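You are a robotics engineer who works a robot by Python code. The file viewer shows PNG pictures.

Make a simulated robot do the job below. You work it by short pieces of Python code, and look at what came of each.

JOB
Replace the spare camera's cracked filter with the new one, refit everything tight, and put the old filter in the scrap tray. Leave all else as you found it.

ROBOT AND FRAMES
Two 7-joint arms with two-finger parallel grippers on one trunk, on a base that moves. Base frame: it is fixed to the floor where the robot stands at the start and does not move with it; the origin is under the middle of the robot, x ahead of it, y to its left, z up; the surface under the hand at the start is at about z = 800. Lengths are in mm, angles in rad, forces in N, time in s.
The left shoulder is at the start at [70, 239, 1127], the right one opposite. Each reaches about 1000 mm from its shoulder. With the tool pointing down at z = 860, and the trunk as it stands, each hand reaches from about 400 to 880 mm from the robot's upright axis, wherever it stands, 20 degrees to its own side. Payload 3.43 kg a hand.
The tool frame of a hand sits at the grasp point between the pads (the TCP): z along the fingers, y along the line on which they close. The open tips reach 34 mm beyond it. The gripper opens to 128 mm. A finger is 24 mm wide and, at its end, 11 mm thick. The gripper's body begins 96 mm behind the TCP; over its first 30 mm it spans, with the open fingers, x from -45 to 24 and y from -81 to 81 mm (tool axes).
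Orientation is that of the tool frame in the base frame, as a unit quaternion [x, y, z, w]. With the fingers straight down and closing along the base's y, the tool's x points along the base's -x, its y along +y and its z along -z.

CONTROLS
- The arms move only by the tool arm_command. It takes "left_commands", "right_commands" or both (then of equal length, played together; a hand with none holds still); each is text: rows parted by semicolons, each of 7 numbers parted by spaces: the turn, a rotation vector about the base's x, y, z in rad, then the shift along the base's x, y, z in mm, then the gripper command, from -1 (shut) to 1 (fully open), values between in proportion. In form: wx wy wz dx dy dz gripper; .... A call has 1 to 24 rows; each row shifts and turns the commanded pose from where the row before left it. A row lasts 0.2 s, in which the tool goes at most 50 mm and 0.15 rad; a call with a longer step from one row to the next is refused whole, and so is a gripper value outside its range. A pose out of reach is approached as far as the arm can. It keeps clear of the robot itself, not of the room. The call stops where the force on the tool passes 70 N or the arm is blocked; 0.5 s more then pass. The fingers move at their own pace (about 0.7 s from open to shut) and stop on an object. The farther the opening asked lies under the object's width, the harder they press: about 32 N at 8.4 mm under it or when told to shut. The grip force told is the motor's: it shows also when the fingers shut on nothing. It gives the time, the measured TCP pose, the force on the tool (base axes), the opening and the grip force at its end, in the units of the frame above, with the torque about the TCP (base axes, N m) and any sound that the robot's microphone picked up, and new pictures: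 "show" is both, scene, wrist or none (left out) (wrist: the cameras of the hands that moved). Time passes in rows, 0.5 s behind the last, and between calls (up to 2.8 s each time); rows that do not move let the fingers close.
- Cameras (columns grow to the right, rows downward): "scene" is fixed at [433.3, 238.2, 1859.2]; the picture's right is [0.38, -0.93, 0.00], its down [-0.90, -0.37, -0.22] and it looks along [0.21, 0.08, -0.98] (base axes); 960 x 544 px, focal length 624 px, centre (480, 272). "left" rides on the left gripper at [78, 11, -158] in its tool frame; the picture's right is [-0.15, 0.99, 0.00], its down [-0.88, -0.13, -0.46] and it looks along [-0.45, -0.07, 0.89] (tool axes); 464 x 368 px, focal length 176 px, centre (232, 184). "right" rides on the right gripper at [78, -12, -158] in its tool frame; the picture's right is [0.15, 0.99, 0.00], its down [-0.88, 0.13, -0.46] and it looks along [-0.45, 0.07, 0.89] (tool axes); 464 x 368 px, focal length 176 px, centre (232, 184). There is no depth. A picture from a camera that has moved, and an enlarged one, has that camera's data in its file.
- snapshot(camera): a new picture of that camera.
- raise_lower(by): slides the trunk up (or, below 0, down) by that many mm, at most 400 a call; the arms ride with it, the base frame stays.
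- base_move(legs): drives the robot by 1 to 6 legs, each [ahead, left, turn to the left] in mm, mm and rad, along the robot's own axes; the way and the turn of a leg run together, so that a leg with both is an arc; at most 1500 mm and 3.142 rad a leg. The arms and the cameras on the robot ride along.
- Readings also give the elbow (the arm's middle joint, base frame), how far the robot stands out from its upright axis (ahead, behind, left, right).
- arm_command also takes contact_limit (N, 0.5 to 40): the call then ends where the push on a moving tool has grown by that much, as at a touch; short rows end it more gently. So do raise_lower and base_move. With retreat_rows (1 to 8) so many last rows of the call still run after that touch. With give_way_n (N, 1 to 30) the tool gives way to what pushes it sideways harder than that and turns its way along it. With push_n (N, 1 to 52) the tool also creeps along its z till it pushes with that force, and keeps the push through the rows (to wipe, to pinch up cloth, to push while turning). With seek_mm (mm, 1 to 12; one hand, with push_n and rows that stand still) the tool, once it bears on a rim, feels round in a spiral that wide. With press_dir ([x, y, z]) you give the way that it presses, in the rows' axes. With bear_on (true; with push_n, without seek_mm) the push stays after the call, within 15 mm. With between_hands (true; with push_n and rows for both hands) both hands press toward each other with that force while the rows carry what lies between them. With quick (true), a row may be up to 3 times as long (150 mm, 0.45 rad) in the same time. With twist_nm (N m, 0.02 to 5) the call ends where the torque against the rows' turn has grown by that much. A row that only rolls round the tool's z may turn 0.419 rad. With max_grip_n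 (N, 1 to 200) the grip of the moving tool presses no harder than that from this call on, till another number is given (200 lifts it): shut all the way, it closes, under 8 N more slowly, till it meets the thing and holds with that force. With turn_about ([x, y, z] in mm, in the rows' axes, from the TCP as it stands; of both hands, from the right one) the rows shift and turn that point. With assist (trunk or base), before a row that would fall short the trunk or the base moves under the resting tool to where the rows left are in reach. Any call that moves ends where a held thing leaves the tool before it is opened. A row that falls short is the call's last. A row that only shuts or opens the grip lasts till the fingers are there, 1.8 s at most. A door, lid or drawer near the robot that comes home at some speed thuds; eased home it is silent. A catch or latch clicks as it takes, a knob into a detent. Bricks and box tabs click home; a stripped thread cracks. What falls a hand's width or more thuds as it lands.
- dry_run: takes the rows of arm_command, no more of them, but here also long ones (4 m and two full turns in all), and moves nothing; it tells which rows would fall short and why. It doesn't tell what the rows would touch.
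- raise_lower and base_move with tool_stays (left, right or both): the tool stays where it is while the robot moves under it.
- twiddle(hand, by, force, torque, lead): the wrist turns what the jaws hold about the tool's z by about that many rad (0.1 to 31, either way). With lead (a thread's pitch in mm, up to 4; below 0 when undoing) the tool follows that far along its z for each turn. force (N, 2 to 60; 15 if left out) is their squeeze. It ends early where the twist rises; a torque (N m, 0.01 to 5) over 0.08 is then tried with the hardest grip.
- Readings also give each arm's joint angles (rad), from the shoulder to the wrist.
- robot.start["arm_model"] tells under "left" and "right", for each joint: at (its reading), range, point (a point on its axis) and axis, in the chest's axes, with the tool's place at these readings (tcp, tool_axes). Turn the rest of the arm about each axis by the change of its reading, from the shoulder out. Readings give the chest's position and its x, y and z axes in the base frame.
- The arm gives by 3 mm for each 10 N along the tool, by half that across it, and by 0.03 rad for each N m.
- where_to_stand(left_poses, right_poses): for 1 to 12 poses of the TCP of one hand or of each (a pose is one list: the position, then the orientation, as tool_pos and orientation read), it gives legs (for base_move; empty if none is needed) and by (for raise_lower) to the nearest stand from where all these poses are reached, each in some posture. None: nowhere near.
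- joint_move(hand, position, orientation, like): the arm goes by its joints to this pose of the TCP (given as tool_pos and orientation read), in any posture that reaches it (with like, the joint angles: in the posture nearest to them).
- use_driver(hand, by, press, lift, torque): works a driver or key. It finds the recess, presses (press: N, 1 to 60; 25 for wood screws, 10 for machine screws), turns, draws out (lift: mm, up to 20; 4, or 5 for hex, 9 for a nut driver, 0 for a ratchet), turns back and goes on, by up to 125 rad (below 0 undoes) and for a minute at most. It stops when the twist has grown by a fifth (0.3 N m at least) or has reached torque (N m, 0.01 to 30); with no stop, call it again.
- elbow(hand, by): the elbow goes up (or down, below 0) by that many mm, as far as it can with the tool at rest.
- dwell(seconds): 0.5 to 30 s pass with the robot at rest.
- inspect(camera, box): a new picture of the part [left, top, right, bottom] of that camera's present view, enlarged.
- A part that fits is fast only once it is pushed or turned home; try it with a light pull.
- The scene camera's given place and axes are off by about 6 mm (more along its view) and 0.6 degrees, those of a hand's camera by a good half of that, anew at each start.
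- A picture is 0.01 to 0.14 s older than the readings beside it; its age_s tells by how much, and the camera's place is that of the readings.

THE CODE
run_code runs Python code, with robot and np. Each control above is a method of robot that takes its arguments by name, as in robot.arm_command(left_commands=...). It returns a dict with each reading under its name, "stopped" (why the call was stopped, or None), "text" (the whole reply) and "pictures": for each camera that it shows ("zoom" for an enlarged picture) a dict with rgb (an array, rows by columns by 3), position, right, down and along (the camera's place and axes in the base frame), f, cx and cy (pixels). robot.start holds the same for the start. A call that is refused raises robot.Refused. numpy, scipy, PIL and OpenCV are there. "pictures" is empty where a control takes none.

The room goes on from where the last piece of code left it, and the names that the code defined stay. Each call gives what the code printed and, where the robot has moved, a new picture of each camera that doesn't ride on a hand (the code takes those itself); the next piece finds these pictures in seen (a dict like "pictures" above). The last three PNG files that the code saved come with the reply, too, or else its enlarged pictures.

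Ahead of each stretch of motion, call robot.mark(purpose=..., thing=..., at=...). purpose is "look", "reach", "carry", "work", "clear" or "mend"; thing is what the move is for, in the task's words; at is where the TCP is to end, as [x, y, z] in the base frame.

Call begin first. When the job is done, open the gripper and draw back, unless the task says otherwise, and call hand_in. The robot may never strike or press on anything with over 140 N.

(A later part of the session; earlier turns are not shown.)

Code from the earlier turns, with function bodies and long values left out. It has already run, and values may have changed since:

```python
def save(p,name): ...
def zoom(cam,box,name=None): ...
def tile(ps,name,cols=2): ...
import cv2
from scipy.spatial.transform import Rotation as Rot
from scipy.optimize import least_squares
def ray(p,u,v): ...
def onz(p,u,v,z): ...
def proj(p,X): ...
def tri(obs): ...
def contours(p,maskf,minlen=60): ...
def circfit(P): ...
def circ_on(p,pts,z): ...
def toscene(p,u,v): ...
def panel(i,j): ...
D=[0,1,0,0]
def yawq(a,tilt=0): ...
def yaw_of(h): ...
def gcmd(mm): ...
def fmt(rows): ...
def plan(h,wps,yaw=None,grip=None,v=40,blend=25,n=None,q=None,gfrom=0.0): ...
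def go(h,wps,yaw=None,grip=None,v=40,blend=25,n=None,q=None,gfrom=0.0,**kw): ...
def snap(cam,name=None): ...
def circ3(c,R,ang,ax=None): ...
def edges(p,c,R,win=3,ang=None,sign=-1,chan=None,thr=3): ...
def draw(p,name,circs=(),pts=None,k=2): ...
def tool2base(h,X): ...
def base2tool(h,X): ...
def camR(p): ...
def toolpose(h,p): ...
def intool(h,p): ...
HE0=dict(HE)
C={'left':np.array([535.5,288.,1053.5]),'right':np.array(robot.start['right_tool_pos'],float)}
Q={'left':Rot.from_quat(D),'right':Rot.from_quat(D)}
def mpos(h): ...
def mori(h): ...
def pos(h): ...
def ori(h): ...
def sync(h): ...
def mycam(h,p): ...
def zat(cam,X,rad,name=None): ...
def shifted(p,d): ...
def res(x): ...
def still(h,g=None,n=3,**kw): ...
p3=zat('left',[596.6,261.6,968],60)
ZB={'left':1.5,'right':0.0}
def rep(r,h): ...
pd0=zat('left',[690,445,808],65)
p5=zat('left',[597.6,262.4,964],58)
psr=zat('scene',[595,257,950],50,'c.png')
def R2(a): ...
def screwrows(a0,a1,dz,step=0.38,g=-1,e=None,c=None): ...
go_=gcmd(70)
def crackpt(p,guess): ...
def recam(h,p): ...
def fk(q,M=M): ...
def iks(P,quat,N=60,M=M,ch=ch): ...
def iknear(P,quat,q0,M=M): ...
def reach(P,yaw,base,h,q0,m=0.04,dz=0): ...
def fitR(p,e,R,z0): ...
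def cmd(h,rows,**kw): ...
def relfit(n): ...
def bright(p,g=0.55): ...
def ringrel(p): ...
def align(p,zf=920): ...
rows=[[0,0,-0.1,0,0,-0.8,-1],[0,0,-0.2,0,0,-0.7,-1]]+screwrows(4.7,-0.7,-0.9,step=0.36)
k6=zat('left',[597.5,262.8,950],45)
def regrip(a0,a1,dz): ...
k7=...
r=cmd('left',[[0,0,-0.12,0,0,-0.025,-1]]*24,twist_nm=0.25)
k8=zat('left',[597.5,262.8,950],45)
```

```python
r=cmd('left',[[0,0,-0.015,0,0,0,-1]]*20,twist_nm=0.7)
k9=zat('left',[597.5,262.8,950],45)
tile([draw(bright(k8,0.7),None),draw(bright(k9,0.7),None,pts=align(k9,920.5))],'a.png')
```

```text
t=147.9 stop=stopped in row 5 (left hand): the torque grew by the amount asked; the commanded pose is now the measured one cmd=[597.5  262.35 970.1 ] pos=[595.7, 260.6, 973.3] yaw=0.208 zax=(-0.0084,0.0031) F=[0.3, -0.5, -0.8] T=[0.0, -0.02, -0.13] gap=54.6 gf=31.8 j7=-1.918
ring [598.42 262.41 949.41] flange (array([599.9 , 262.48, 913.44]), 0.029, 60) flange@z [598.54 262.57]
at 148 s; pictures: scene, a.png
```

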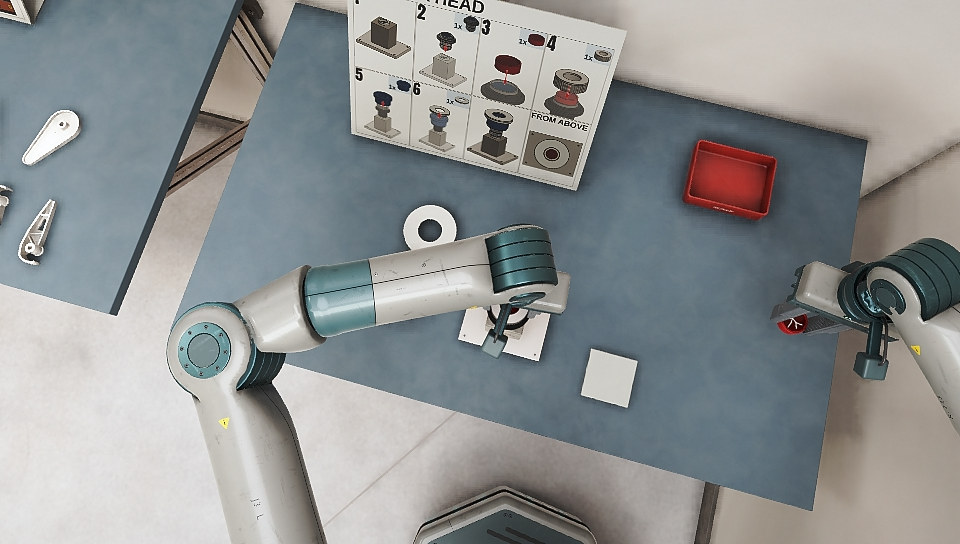

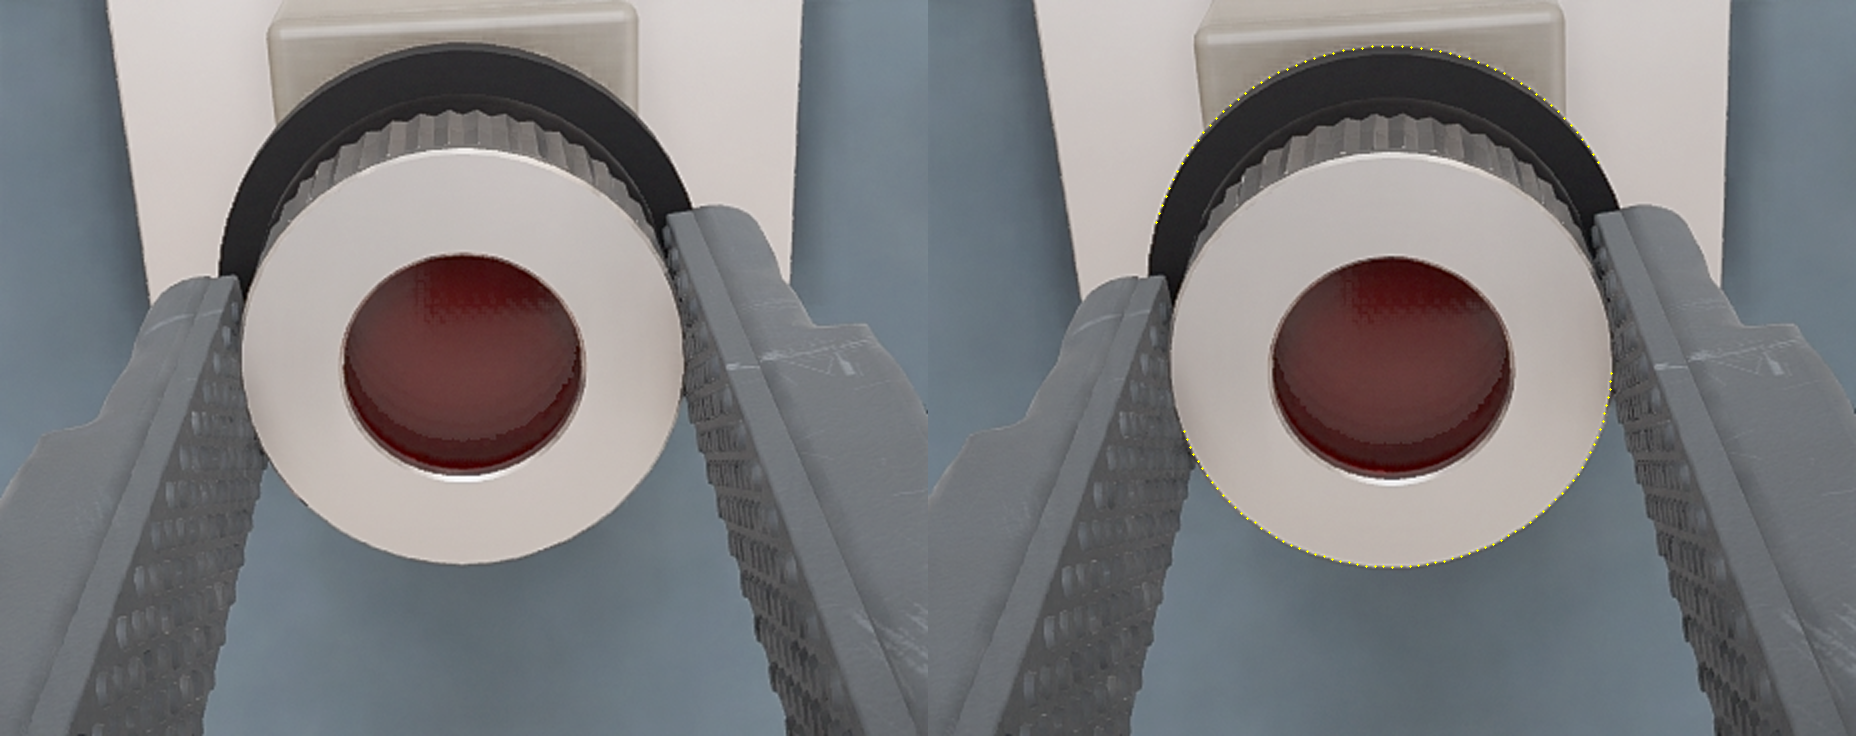

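```python
Q['left']=Rot.from_rotvec([0.003,0.007,0])*Rot.from_quat(yawq(0.21)); print(Q['left'].apply([0,0,1]))
C['left'][:2]=[597.0,262.2]
robot.mark(purpose='clear',thing='knurled retaining ring',at=[597,262,1010])
still('left',gcmd(74),1)
robot.mark(purpose='reach',thing='blue ring light',at=[580,444.5,857])
r=go('left',[[597,262.2,1025],[580,444.5,1000],[580,444.5,866]],v=42,blend=45,grip=gcmd(108),gfrom=0.05,yaw=0)
m1=zat('left',[580,444.5,837],58)
def leds(p,z,c):
    im=np.asarray(p['rgb']).astype(int); m=((im[:,:,0]-im[:,:,2]>15)&(im[:,:,1]>110)&(im[:,:,1]-im[:,:,2]>15)).astype('uint8')
    n,lab,st,ce=cv2.connectedComponentsWithStats(m); out=[]
    for i in range(1,n):
        if 40<st[i,4]<500 and 27<np.linalg.norm(onz(p,*(ce[i]+0.5),z)[:2]-c)<37: out.append(ce[i]+0.5)
    return np.array(out)
L5=leds(p5,964,[597.5,262.4]); cl=circ_on(p5,L5,964.3); print(cl,len(L5)); RL=cl[0][2]
print('ref rel',fitR(p5,L5,RL,964)[0]-p5['tcp'])
L=leds(m1,837,[580,444.5]); print(fitR(m1,L,RL,837))
draw(m1,'a.png',pts=L); s21=zat('scene',[595,257,950],50); tile([psr,s21],'c.png')
```

```text
[-0.01  0.   -1.  ]
t=148.9 stop=None cmd=[597.  262.2 970.1] pos=[595.9, 261.0, 973.2] yaw=0.210 zax=(-0.0082,0.0011) F=[0.2, -0.7, 0.2] T=[-0.03, 0.0, 0.04] gap=73.7 gf=0.0 j7=-1.92
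    {'left_mean force': [0.02, -0.17, -0.02], 'right_mean force': [-0.05, -0.12, 0.19]}
t=152.0 stop=None cmd=[580.  444.5 866. ] pos=[578.6, 442.8, 868.5] yaw=0.004 zax=(0.0000,-0.0020) F=[0.1, 0.3, 1.3] T=[-0.03, -0.02, -0.01] gap=107.7 gf=0.0 j7=-2.513
(array([597.38, 262.29,  31.43]), np.float64(0.04066412650732154)) 24
ref rel [ -0.22  -0.11 -19.7 ]
(array([578.96, 445.31, 837.23]), 0.036, 24)
at 152 s; pictures: scene, a.png, c.png
```

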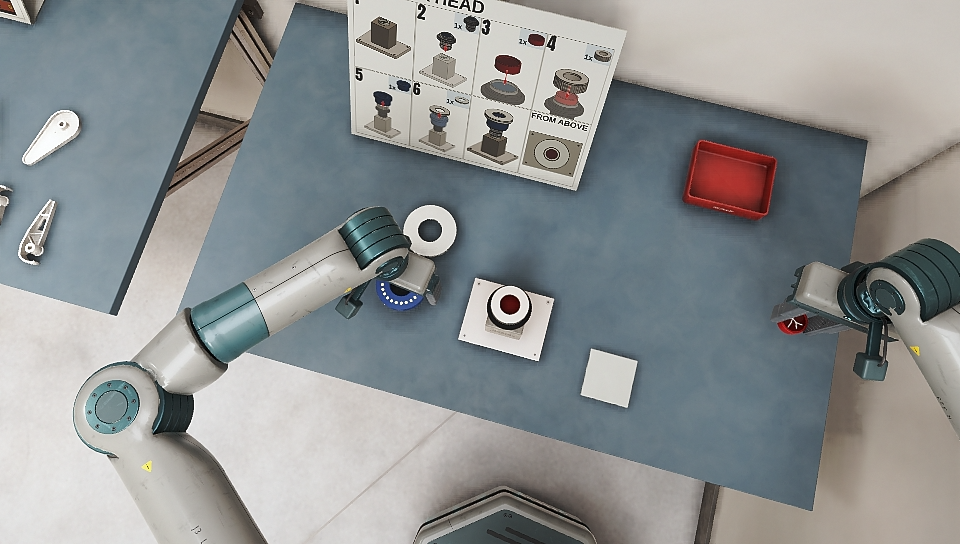

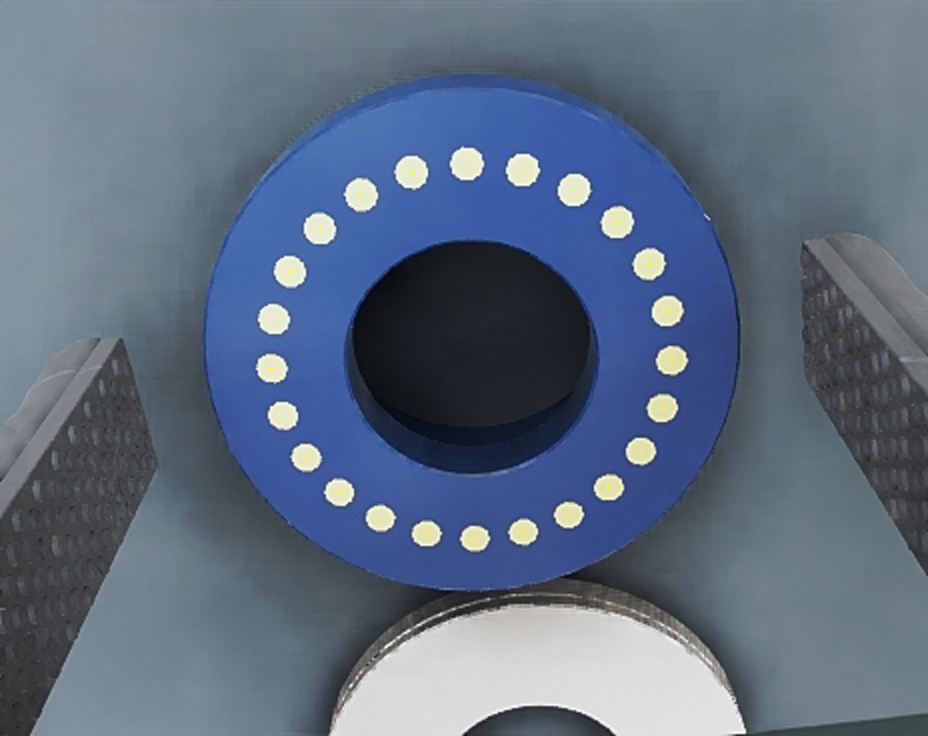

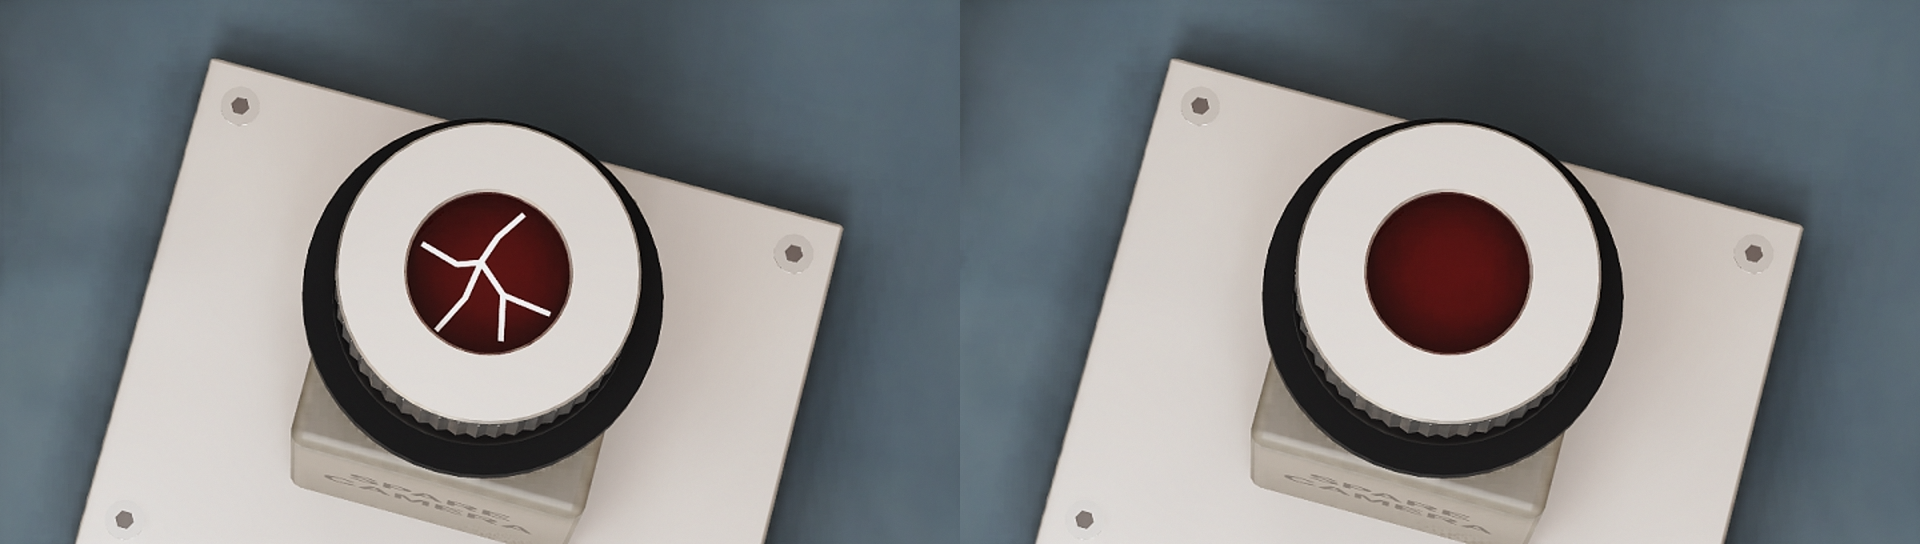

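```python
rows=plan('left',[[579.2,445.4,856.9]],grip=gcmd(96),n=2)+[[0,0,0,0,0,0,gcmd(96)]]+[[0,0,0,0,0,0,-1]]*2
r=cmd('left',rows)
m2=zat('left',[579.2,445.4,837],58); print('rel',fitR(m2,leds(m2,837,[579.2,445.4]),RL,837)[0]-pos('left'))
robot.mark(purpose='carry',thing='blue ring light',at=[597.3,262.6,984])
r=go('left',[[579.2,445.4,1020],[597.3,262.6,1045],[597.3,262.6,1013]],v=38,blend=55)
m3=zat('left',[597.3,262.6,975],62)
print('light',fitR(m3,leds(m3,993,[597.3,262.6]),RL,993))
tile([draw(bright(p5,0.7),None),draw(bright(m3,0.7),None,circs=[([597.3,262.6,949.3],15),([597.3,262.6,949.3],27.3),([597.6,262.6,920.5],34.3)])],'a.png')
```

```text
t=154.2 stop=None cmd=[579.2 445.4 856.9] pos=[578.3, 444.6, 859.3] yaw=0.004 zax=(0.0060,-0.0020) F=[0.3, -0.2, 1.1] T=[0.08, -0.02, 0.02] gap=84.1 gf=31.9 j7=-2.512
    {'left_mean force': [-0.5, 0.21, 0.86], 'right_mean force': [-0.02, 0.11, -0.42]}
rel [ -0.05  -0.09 -20.46]
t=157.4 stop=None cmd=[ 597.3  262.6 1013. ] pos=[596.0, 260.2, 1015.8] yaw=0.004 zax=(0.0040,-0.0040) F=[-0.5, -0.4, -0.1] T=[-0.02, 0.0, 0.01] gap=84.1 gf=32.4 j7=-2.129
light (array([597.26, 262.52, 992.66]), 0.036, 24)
at 157 s; pictures: scene, a.png
```

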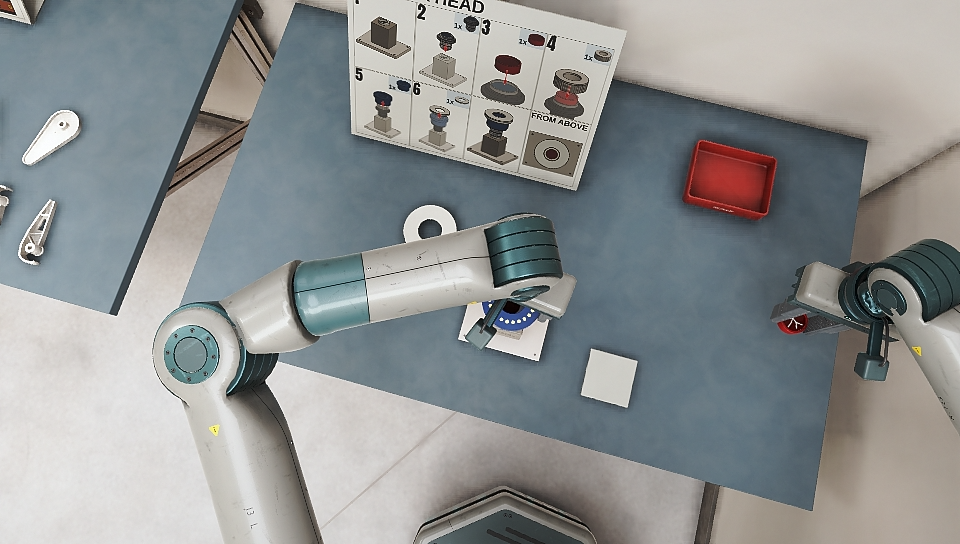

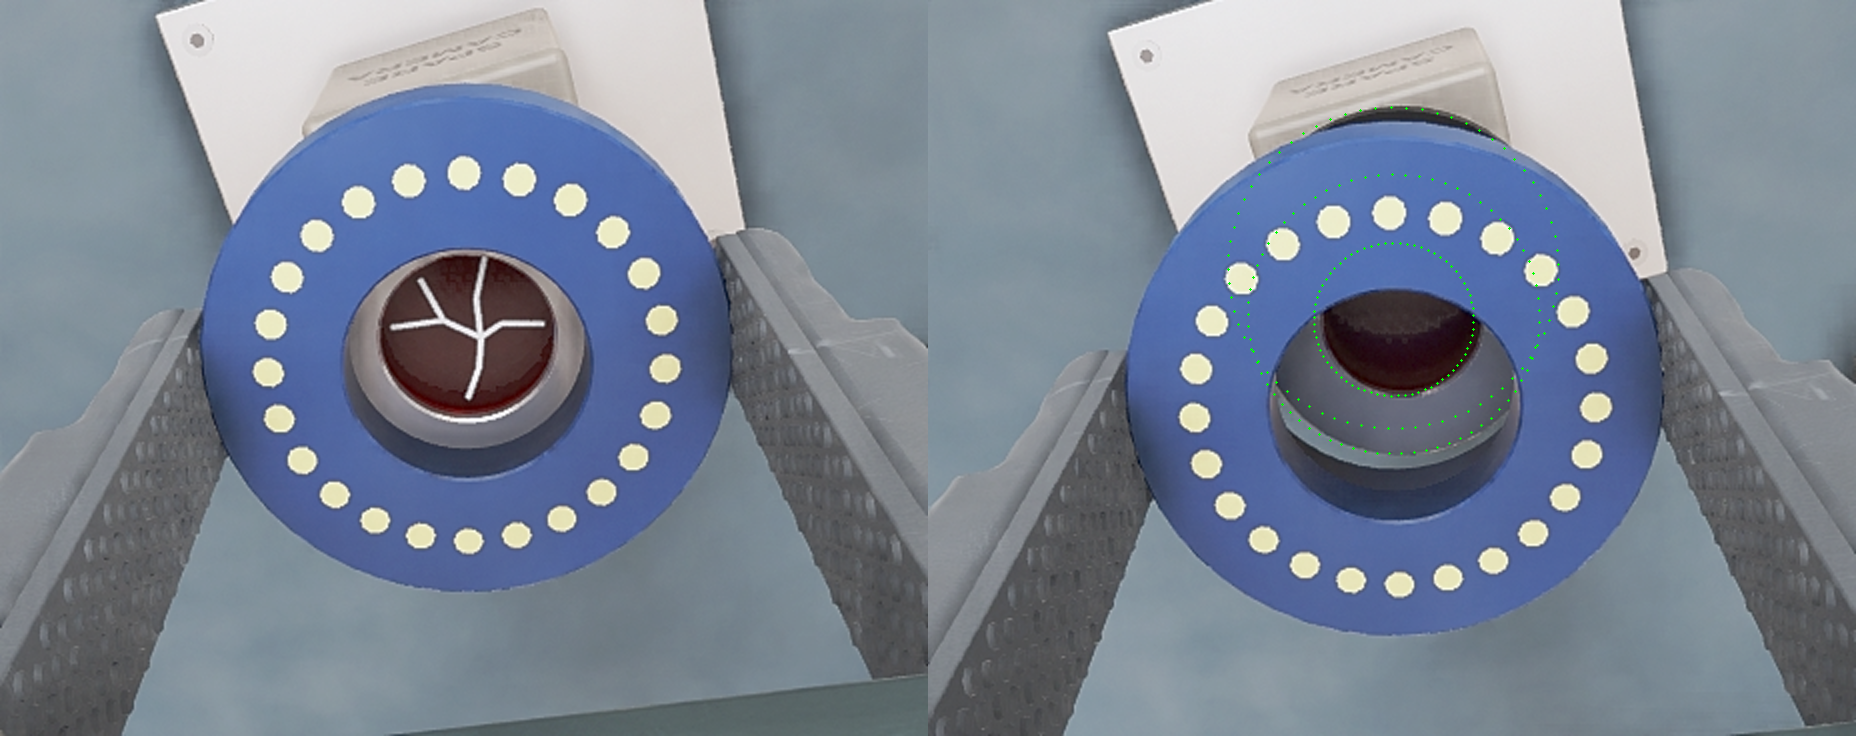

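```python
def hole(p):
    e=edges(p,[597.4,263,949.3],15,2.5,np.r_[np.linspace(-1.7,-0.7,25),np.linspace(-0.6,0.6,10),np.linspace(0.7,1.7,25)],sign=1)
    return circ_on(p,e,949.3)
print('ref',hole(p5),cl,'now',hole(m3))
r=cmd('left',[[0,0,0,-0.1,1.0,-2,-1]]+[[0,0,0,0,0,-4,-1]]*4+[[0,0,0,0,0,-1.2,-1]]*11,contact_limit=4)
m4=zat('left',[597.3,263.4,965],58)
print('light',fitR(m4,leds(m4,pos('left')[2]-20,[597.3,263.4]),RL,966),hole(m4))
draw(bright(m4,0.7),'a.png');
```

```text
ref (array([597.95, 262.4 ,  14.8 ]), np.float64(0.03660098948714374)) (array([597.38, 262.29,  31.43]), np.float64(0.04066412650732154)) now (array([597.16, 264.23,  14.98]), np.float64(0.09890399489471235))
t=160.3 stop=stopped in row 12 (left hand): the force on the tool changed by as much as was asked; the commanded pose now lies on the row's line, as far along as the tool got cmd=[597.2 263.6 991.2] pos=[596.9, 262.1, 994.4] yaw=0.004 zax=(0.0040,-0.0120) F=[-0.3, -1.8, 0.6] T=[-0.12, 0.02, -0.01] gap=84.1 gf=32.0 j7=-2.135
light (array([597.71, 263.42, 969.53]), 0.169, 24) (array([596.74, 263.17,  15.05]), np.float64(0.08038848112817654))
at 160 s; pictures: scene, a.png
```

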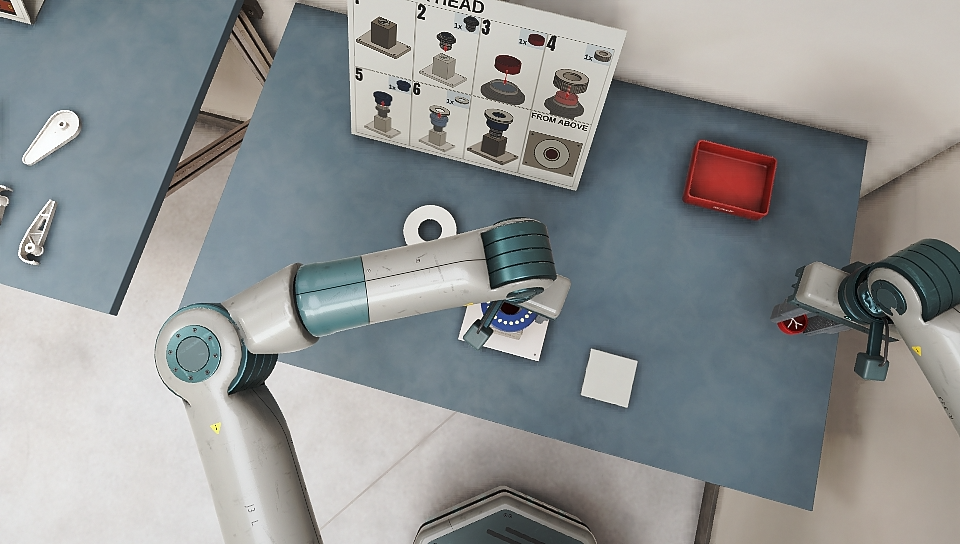

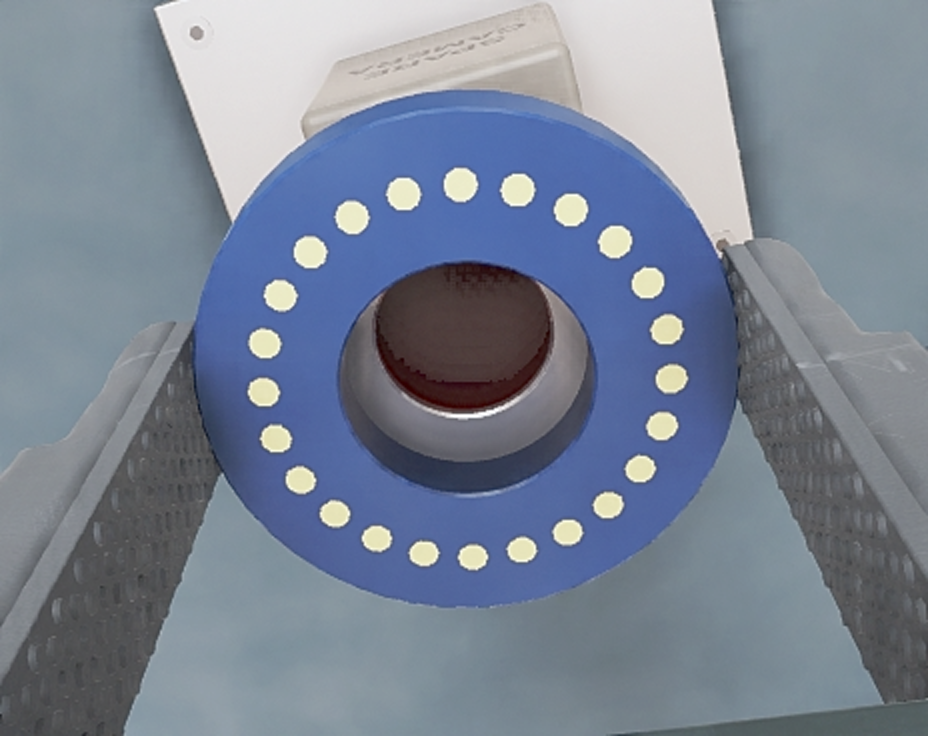

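```python
def ledpose(p,z,c):
    L=leds(p,z,c); c0=fitR(p,L,RL,z)[0]
    P=np.array([onz(p,u,v,c0[2]) for u,v in L])-c0; a=np.arctan2(P[:,1],P[:,0])
    ph=np.angle(np.exp(24j*a).mean())/24; k=np.round((a-ph)/(np.pi/12)); ang=k*np.pi/12
    f=lambda x:(proj(p,circ3(x[:3],RL,ang+x[5],Rot.from_rotvec([x[3],x[4],0])))-L).ravel()
    s=least_squares(f,[*c0,0,0,ph]); n=Rot.from_rotvec([s.x[3],s.x[4],0]).apply([0,0,1])
    print('centre',s.x[:3],'rel',s.x[:3]-p['tcp'],'normal',n.round(4).tolist(),'bottom',s.x[:3]-39*n,'rms',s.fun.std().round(2)); return s.x,n
ledpose(p5,964,[597.5,262.4]);ledpose(m1,837,[579,445]);ledpose(m2,837,[579,445]);ledpose(m3,993,[597.3,262.6]);ledpose(m4,970,[597.3,263.4]);
for p in (p5,m1,m2,m3,m4):
    R=camR(p['raw'])*HE0['left'][0].inv(); print(R.apply([0,0,1]).round(4).tolist(), p['raw']['position']-R.apply([78,11.5,-158])-p['tcp'],p['raw']['age_s'])
m4b=zat('left',[597.3,263.4,965],58); ledpose(m4b,970,[597.3,263.4]); print(hole(m4b))
```

```text
centre [597.35 262.26 964.37] rel [ -0.25  -0.14 -19.63] normal [0.0008, -0.0074, 1.0] bottom [597.32 262.55 925.37] rms 0.06
centre [578.95 445.28 837.26] rel [ -1.05   0.78 -28.74] normal [-0.0001, -0.0072, 1.0] bottom [578.95 445.56 798.26] rms 0.08
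centre [579.09 445.3  836.65] rel [ -0.11  -0.1  -20.25] normal [0.0051, -0.0026, 1.0] bottom [578.89 445.4  797.65] rms 0.08
centre [597.21 262.52 992.85] rel [ -0.09  -0.08 -20.15] normal [0.0047, -0.0026, 1.0] bottom [597.02 262.62 953.85] rms 0.07
centre [597.27 263.53 971.03] rel [  0.07  -0.07 -20.17] normal [0.0373, 0.0014, 0.9993] bottom [595.81 263.48 932.06] rms 0.05
[-0.0019, -0.0029, -1.0] [-3.01 -0.96  4.09] 0.031
[-0.0012, -0.0058, -1.0] [-1.43 -1.02  3.17] 0.024
[0.0038, -0.0005, -1.0] [-0.63  0.85  3.61] 0.037
[0.0016, -0.0035, -1.0] [-2.1  -3.51  4.16] 0.015
[0.0019, -0.0128, -0.9999] [-0.57 -1.96  2.81] 0.03
centre [597.27 263.53 971.02] rel [  0.07  -0.07 -20.18] normal [0.0371, 0.0012, 0.9993] bottom [595.82 263.48 932.05] rms 0.05
(array([596.73, 263.17,  15.05]), np.float64(0.08285337646274638))
at 160 s; pictures: 302_zoom.png
```

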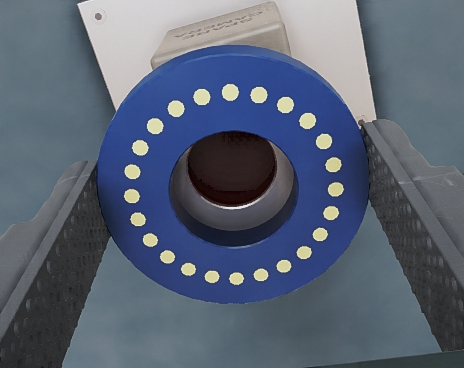

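```python
robot.mark(purpose='work',thing='blue ring light',at=[596.2,262.9,984])
r=cmd('left',[[0,0,0,-0.6,-0.5,-0.4,-1],[0,0,0,-0.45,-0.2,-0.7,-1]]+[[0,0,0,0,0,-0.8,-1]]*10,contact_limit=6)
m5=zat('left',[597.3,263.4,965],58); ledpose(m5,pos('left')[2]-20,[596.3,263]); print(hole(m5))
draw(bright(m5,0.7),'a.png');
```

```text
t=162.1 stop=stopped in row 7 (left hand): the force on the tool changed by as much as was asked; the commanded pose now lies on the row's line, as far along as the tool got cmd=[596.15 262.9  990.4 ] pos=[594.5, 261.5, 993.6] yaw=0.002 zax=(0.0080,-0.0040) F=[0.2, -0.3, 1.2] T=[-0.08, -0.07, -0.06] gap=84.0 gf=31.2 j7=-2.126
centre [596.02 262.79 970.27] rel [ -0.13  -0.11 -20.13] normal [-0.0027, -0.0031, 1.0] bottom [596.13 262.91 931.27] rms 0.06
(array([597.24, 262.77,  14.96]), np.float64(0.055796139027951774))
at 162 s; pictures: scene, a.png
```

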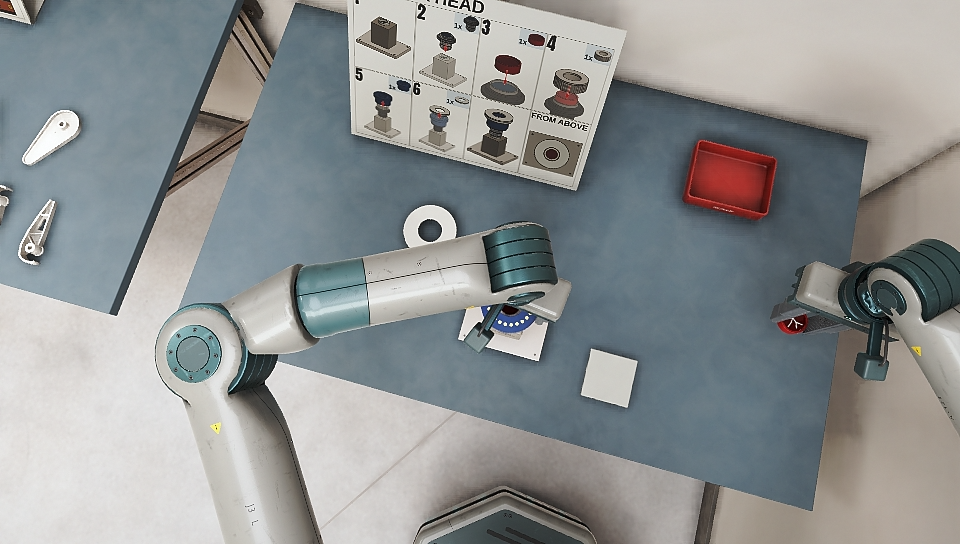

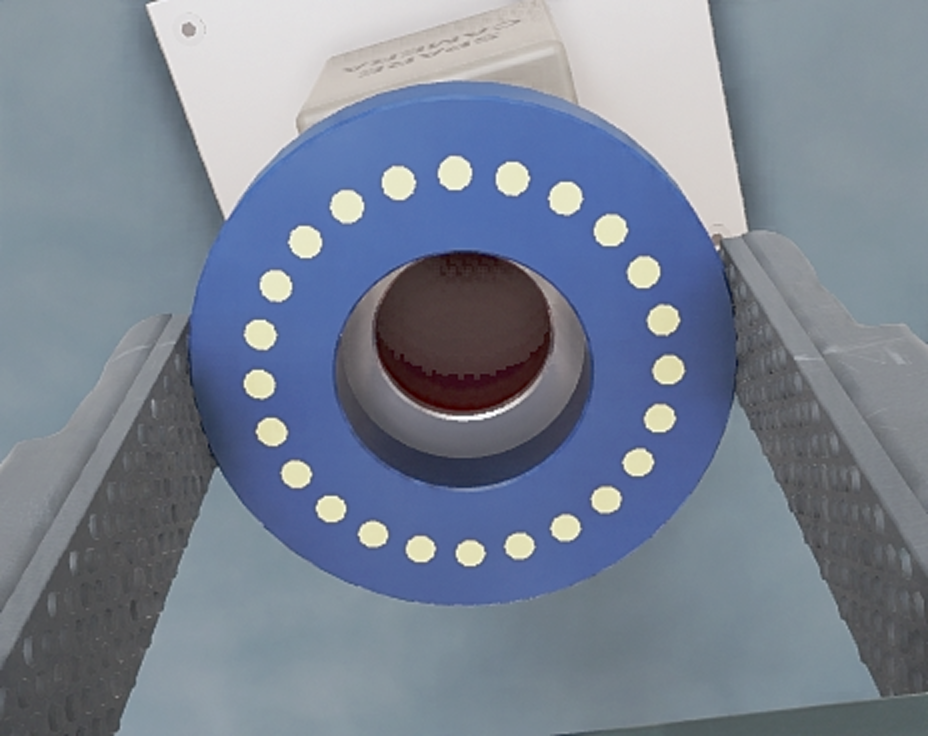

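```python
r=cmd('left',[[0,0,0,0,-0.1,-1,-1]]+[[0,0,0,0,0,-1,-1]]*15,contact_limit=22)
m6=zat('left',[597.3,263.4,965],58); ledpose(m6,pos('left')[2]-20,[596.3,263]); print(hole(m6))
tile([draw(bright(p5,0.7),None),draw(bright(m6,0.7),None)],'a.png')
```

```text
t=165.9 stop=None cmd=[596.15 262.8  974.4 ] pos=[594.1, 261.4, 985.5] yaw=-0.012 zax=(0.0160,-0.0001) F=[1.2, 1.6, 17.6] T=[0.08, -0.04, -0.39] gap=83.9 gf=30.6 j7=-2.133
    {'heard': 'snap'}
centre [596.32 262.71 956.62] rel [  0.17  -0.09 -17.78] normal [0.0142, -0.0016, 0.9999] bottom [595.77 262.77 917.62] rms 0.06
(array([593.75, 263.07,  14.18]), np.float64(0.027233153237060215))
at 166 s; pictures: scene, a.png
```

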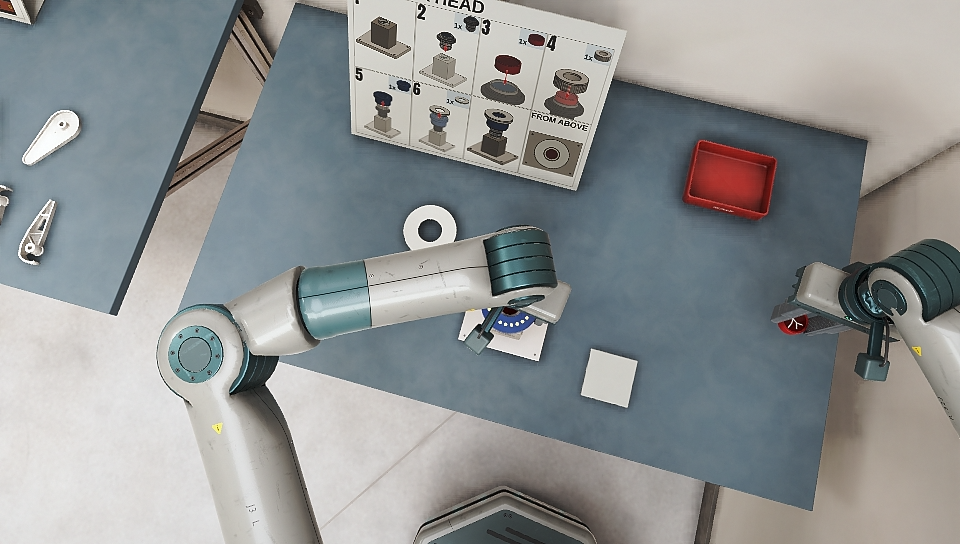

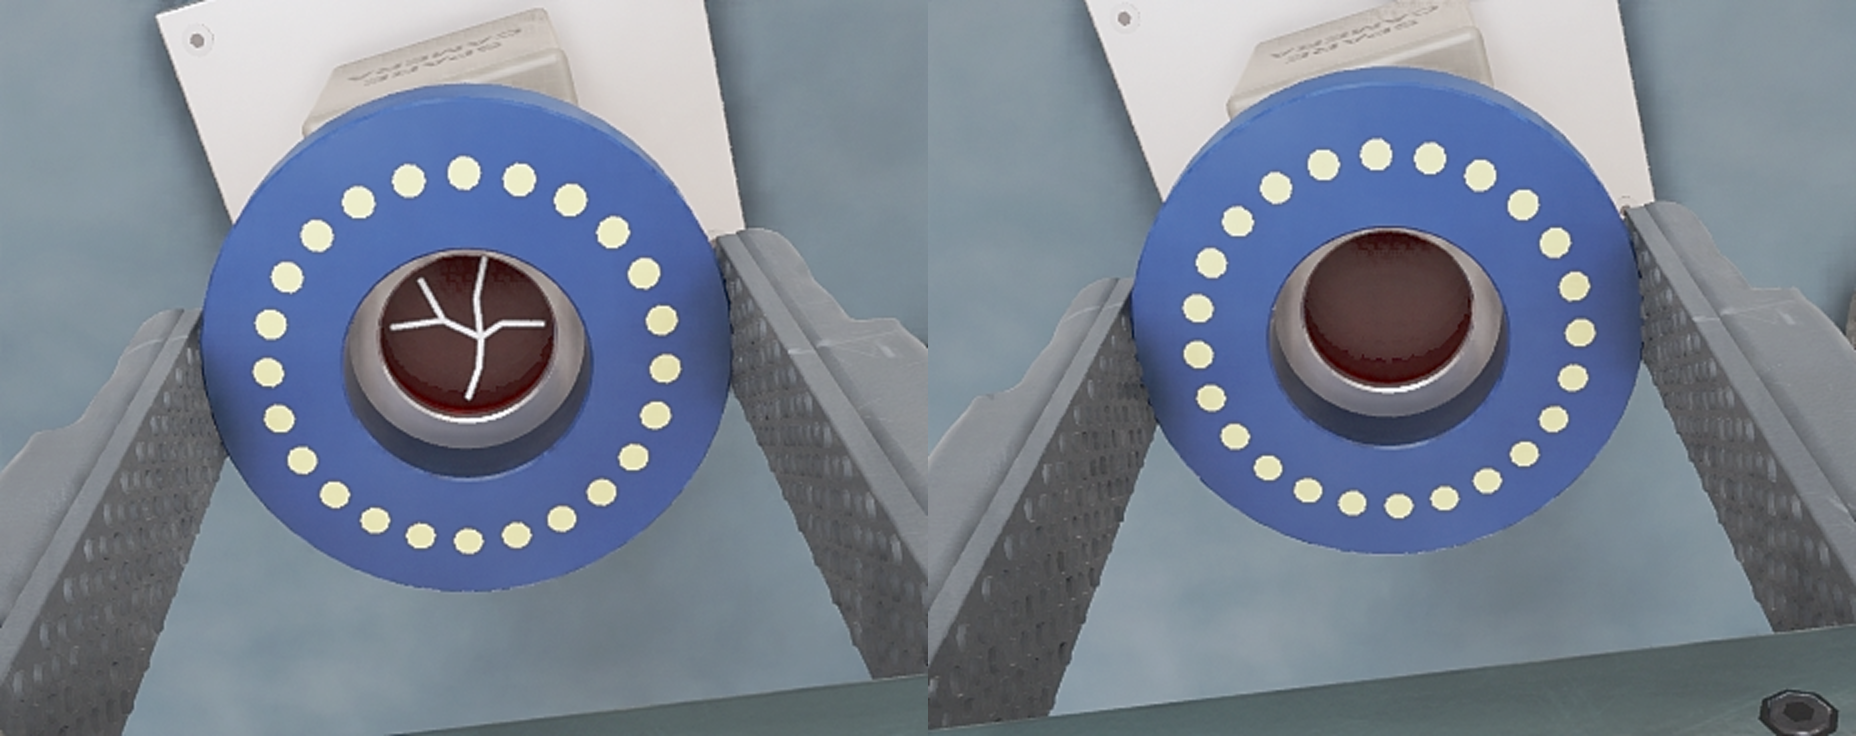

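```python
robot.mark(purpose='work',thing='blue ring light',at=[596.2,262.8,983])
r=cmd('left',[[0,0,0,0,0,2.5,-1]]*3+[[0,0,0,0,0,0,-1]]*2)
fz=r['left_contact_force'][2]
if fz>-2.5:
    r=cmd('left',[[0,0,0,0,0,min(2.0,0.32*(fz+3.5)),-1]]+[[0,0,0,0,0,0,-1]]*2)
m7=zat('left',[597.3,263.4,965],58); ledpose(m7,pos('left')[2]-18,[596.3,263]); print(hole(m7))
```

```text
t=167.3 stop=None cmd=[596.15 262.8  981.9 ] pos=[594.2, 261.5, 985.6] yaw=-0.006 zax=(0.0100,0.0020) F=[1.3, -1.0, 2.5] T=[0.06, -0.21, -0.38] gap=83.8 gf=30.9 j7=-2.129
    {'left_mean force': [1.37, 0.13, 3.42], 'right_mean force': [0.23, 0.34, -0.14]}
t=168.0 stop=None cmd=[596.15 262.8  983.82] pos=[594.3, 261.5, 985.6] yaw=-0.006 zax=(0.0080,0.0020) F=[-1.0, -1.8, 1.1] T=[0.07, -0.15, -0.33] gap=83.8 gf=30.6 j7=-2.131
    {'left_mean force': [-0.19, -0.82, 0.27], 'right_mean force': [0.38, -0.09, 0.09]}
centre [596.34 262.7  965.95] rel [  0.19  -0.1  -17.87] normal [0.0094, -0.0015, 1.0] bottom [595.97 262.76 926.96] rms 0.06
(array([597.34, 262.62,  15.03]), np.float64(0.05907703218900817))
at 168 s; pictures: scene, 314_zoom.png
```

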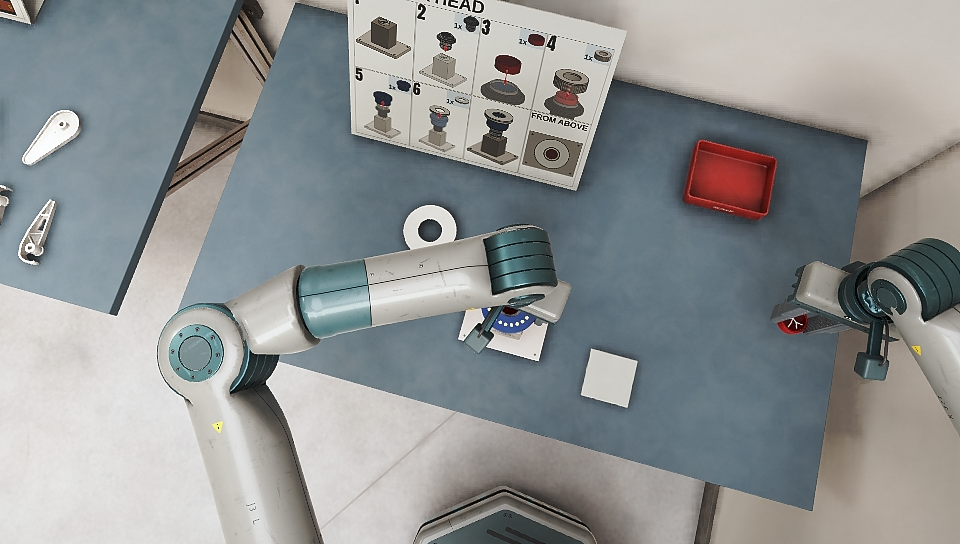

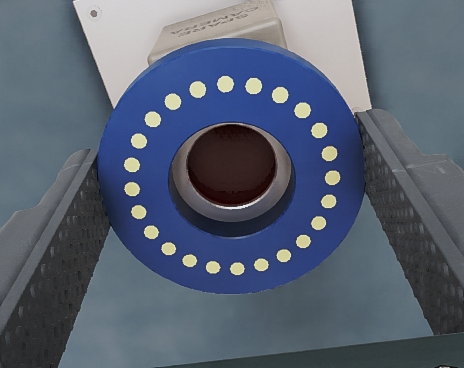

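```python
r=cmd('left',[[0,0,0,0,0,1.8,-1]]+[[0,0,0,0,0,0,-1]]*3)
m7=zat('left',[597.3,263.4,965],58); ledpose(m7,pos('left')[2]-18,[596.3,263]); print(hole(m7))
```

```text
t=168.9 stop=None cmd=[596.15 262.8  985.62] pos=[594.3, 261.5, 985.6] yaw=-0.006 zax=(0.0080,-0.0000) F=[1.3, 0.5, -5.2] T=[0.02, -0.14, -0.27] gap=83.8 gf=30.7 j7=-2.128
    {'left_mean force': [1.0, -0.89, -4.39], 'right_mean force': [-0.1, -0.13, -0.31]}
centre [596.35 262.7  967.74] rel [  0.2   -0.1  -17.88] normal [0.0108, -0.0021, 0.9999] bottom [595.93 262.78 928.75] rms 0.06
(array([597.84, 262.56,  15.32]), np.float64(0.08859936289396586))
at 169 s; pictures: scene, 318_zoom.png
```

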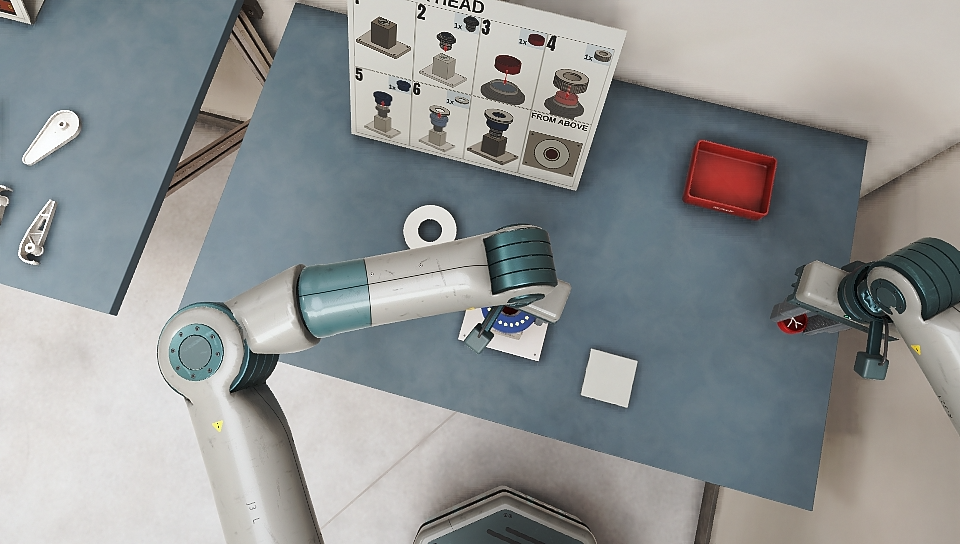

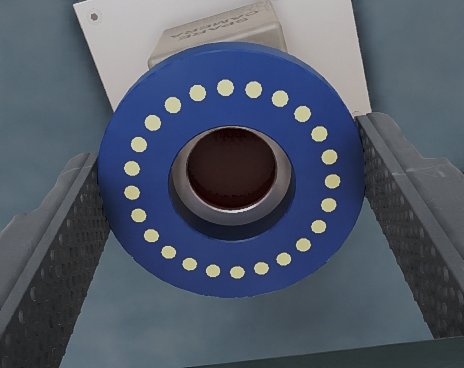

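```python
robot.mark(purpose='clear',thing='blue ring light',at=[596.2,262.8,1025])
r=cmd('left',[[0,0,0,0,0,0,gcmd(110)]])
m8=zat('left',[596.3,262.8,965],58); x8,n8=ledpose(m8,966,[596.3,263])
ZB['left']=1.8
robot.mark(purpose='reach',thing='white diffuser ring',at=[689,445.3,835])
tl=np.clip(n8[:2]-[0.0015,-0.0045],-0.008,0.008); print('tilt',tl.tolist())
Q['left']=Rot.from_rotvec([tl[1],-tl[0],0])*Rot.from_quat(D); print(Q['left'].apply([0,0,1]).round(4).tolist())
r=go('left',[[596.15,262.8,1035],[689,445.3,1010],[689,445.3,845]],v=42,blend=45,grip=gcmd(116),yaw=0)
d1=zat('left',[689,445.3,808],62)
def diff(p,c):
    e=edges(p,c,46.1,3,np.linspace(-1.3,1.3,70)); f=fitR(p,e,46.1,c[2]); print('diffuser',f,'rel',f[0]-p['tcp']); return f[0],e
diff(p3,[596.6,261.6,968]); diff(pd0,[690,445,807])
cd,e=diff(d1,[689,445.3,808]); draw(d1,'a.png',pts=e); s22=zat('scene',[595,257,960],60,'c.png')
```

```text
t=170.5 stop=None cmd=[596.15 262.8  985.62] pos=[594.3, 261.6, 984.7] yaw=-0.006 zax=(0.0080,-0.0000) F=[1.0, 0.4, 0.0] T=[-0.02, -0.01, 0.01] gap=109.9 gf=0.1 j7=-2.128
    {'left_mean force': [0.44, -0.38, -0.72], 'right_mean force': [0.11, 0.17, -0.4]}
centre [597.08 262.53 968.02] rel [  0.93  -0.27 -17.6 ] normal [0.0091, -0.0033, 1.0] bottom [596.73 262.66 929.02] rms 0.07
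tilt [0.007607117600072424, 0.00120288271170457]
[0.0076, 0.0012, -1.0]
t=173.7 stop=None cmd=[689.  445.3 845. ] pos=[689.0, 445.3, 846.5] yaw=0.002 zax=(-0.0060,-0.0040) F=[0.2, 0.7, 1.1] T=[0.01, 0.02, 0.01] gap=115.9 gf=0.1 j7=-2.719
diffuser (array([596.46, 261.48, 967.64]), 0.05, 70) rel [ -0.14  -0.12 -27.86]
diffuser (array([690.46, 443.99, 806.37]), 0.054, 70) rel [  0.46  -1.01 -27.83]
diffuser (array([690.71, 443.3 , 806.22]), 0.047, 70) rel [  1.71  -2.   -38.78]
at 174 s; pictures: scene, a.png, c.png
```

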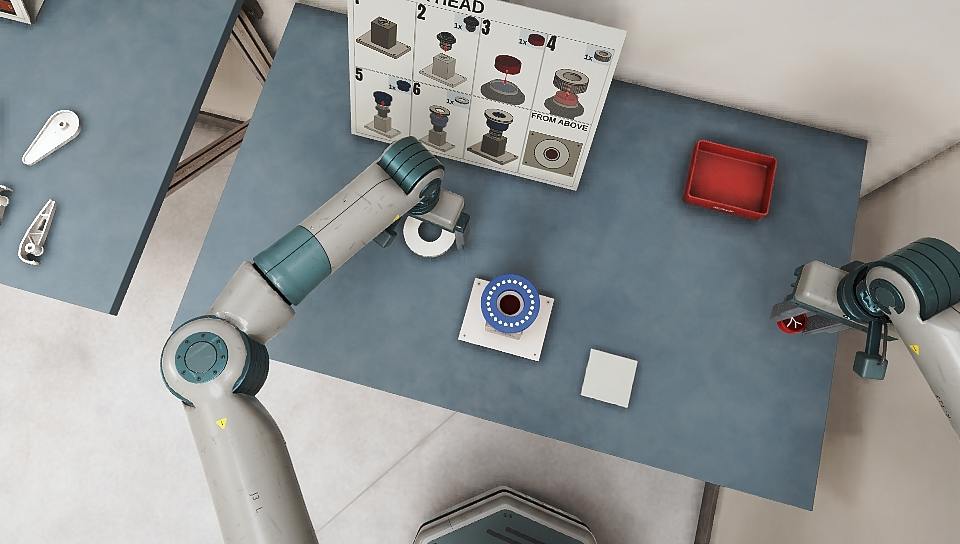

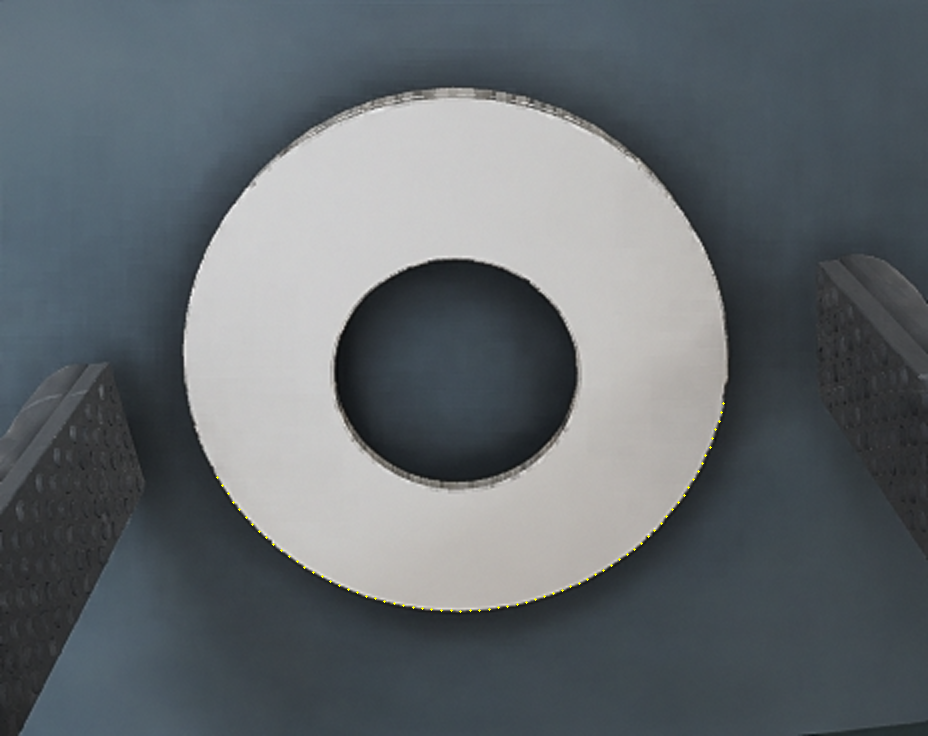

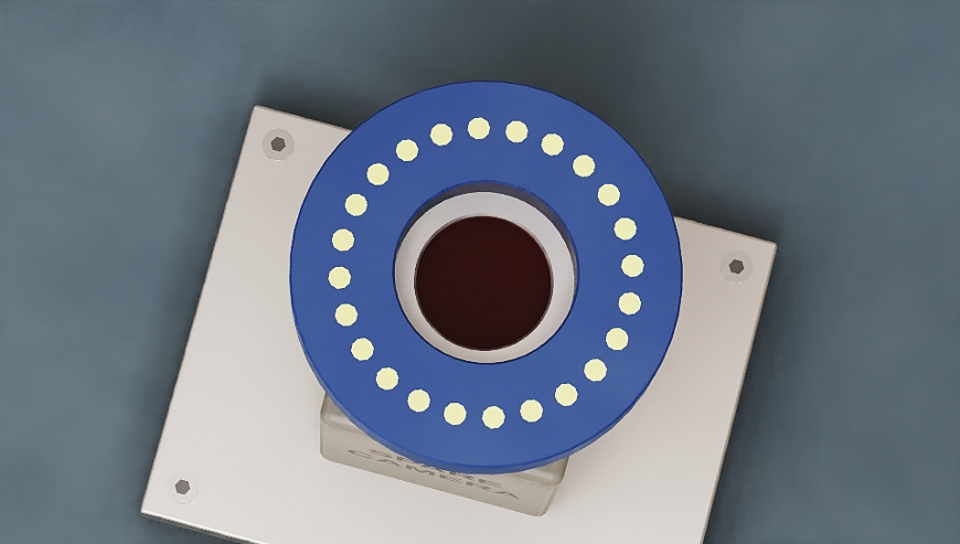

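```python
rows=plan('left',[[690.8,443.4,834.2]],grip=gcmd(104),n=3)+[[0,0,0,0,0,0,gcmd(104)]]+[[0,0,0,0,0,0,-1]]*2
r=cmd('left',rows)
d2=zat('left',[690.8,443.4,807],62); diff(d2,[690.8,443.4,806.3])
robot.mark(purpose='carry',thing='white diffuser ring',at=[597,262.5,996])
r=go('left',[[690.8,443.4,1012],[597,262.5,1040],[597,262.5,1009]],v=38,blend=55)
d3=zat('left',[597,262.5,975],62); cd,e=diff(d3,pos('left')-[0,0,27.8])
d3z=zat('left',[600,262.5,965],28); print(hole(d3z))
tile([draw(d3,None,pts=e),draw(bright(d3z,0.6),None,circs=[([597,262.5,949.3],15),([597,262.5,964.3],20)])],'a.png')
```

```text
t=175.9 stop=None cmd=[690.8 443.4 834.2] pos=[688.8, 442.2, 835.7] yaw=0.002 zax=(-0.0060,-0.0060) F=[-0.4, 0.4, 0.7] T=[-0.03, 0.01, 0.02] gap=91.1 gf=32.1 j7=-2.717
    {'left_mean force': [0.14, -0.07, -0.07], 'right_mean force': [0.09, 0.03, -0.21]}
diffuser (array([692.54, 443.33, 807.31]), 0.039, 70) rel [  1.74  -0.07 -26.89]
t=179.3 stop=None cmd=[ 597.   262.5 1009. ] pos=[597.8, 260.3, 1012.9] yaw=0.004 zax=(-0.0060,-0.0060) F=[-0.3, 0.2, 0.1] T=[0.01, 0.01, -0.01] gap=91.1 gf=31.7 j7=-2.142
diffuser (array([598.66, 262.43, 982.24]), 0.043, 70) rel [  1.66  -0.07 -26.76]
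(array([595.72, 264.23,  14.97]), np.float64(0.07915819009740233))
at 179 s; pictures: scene, a.png
```

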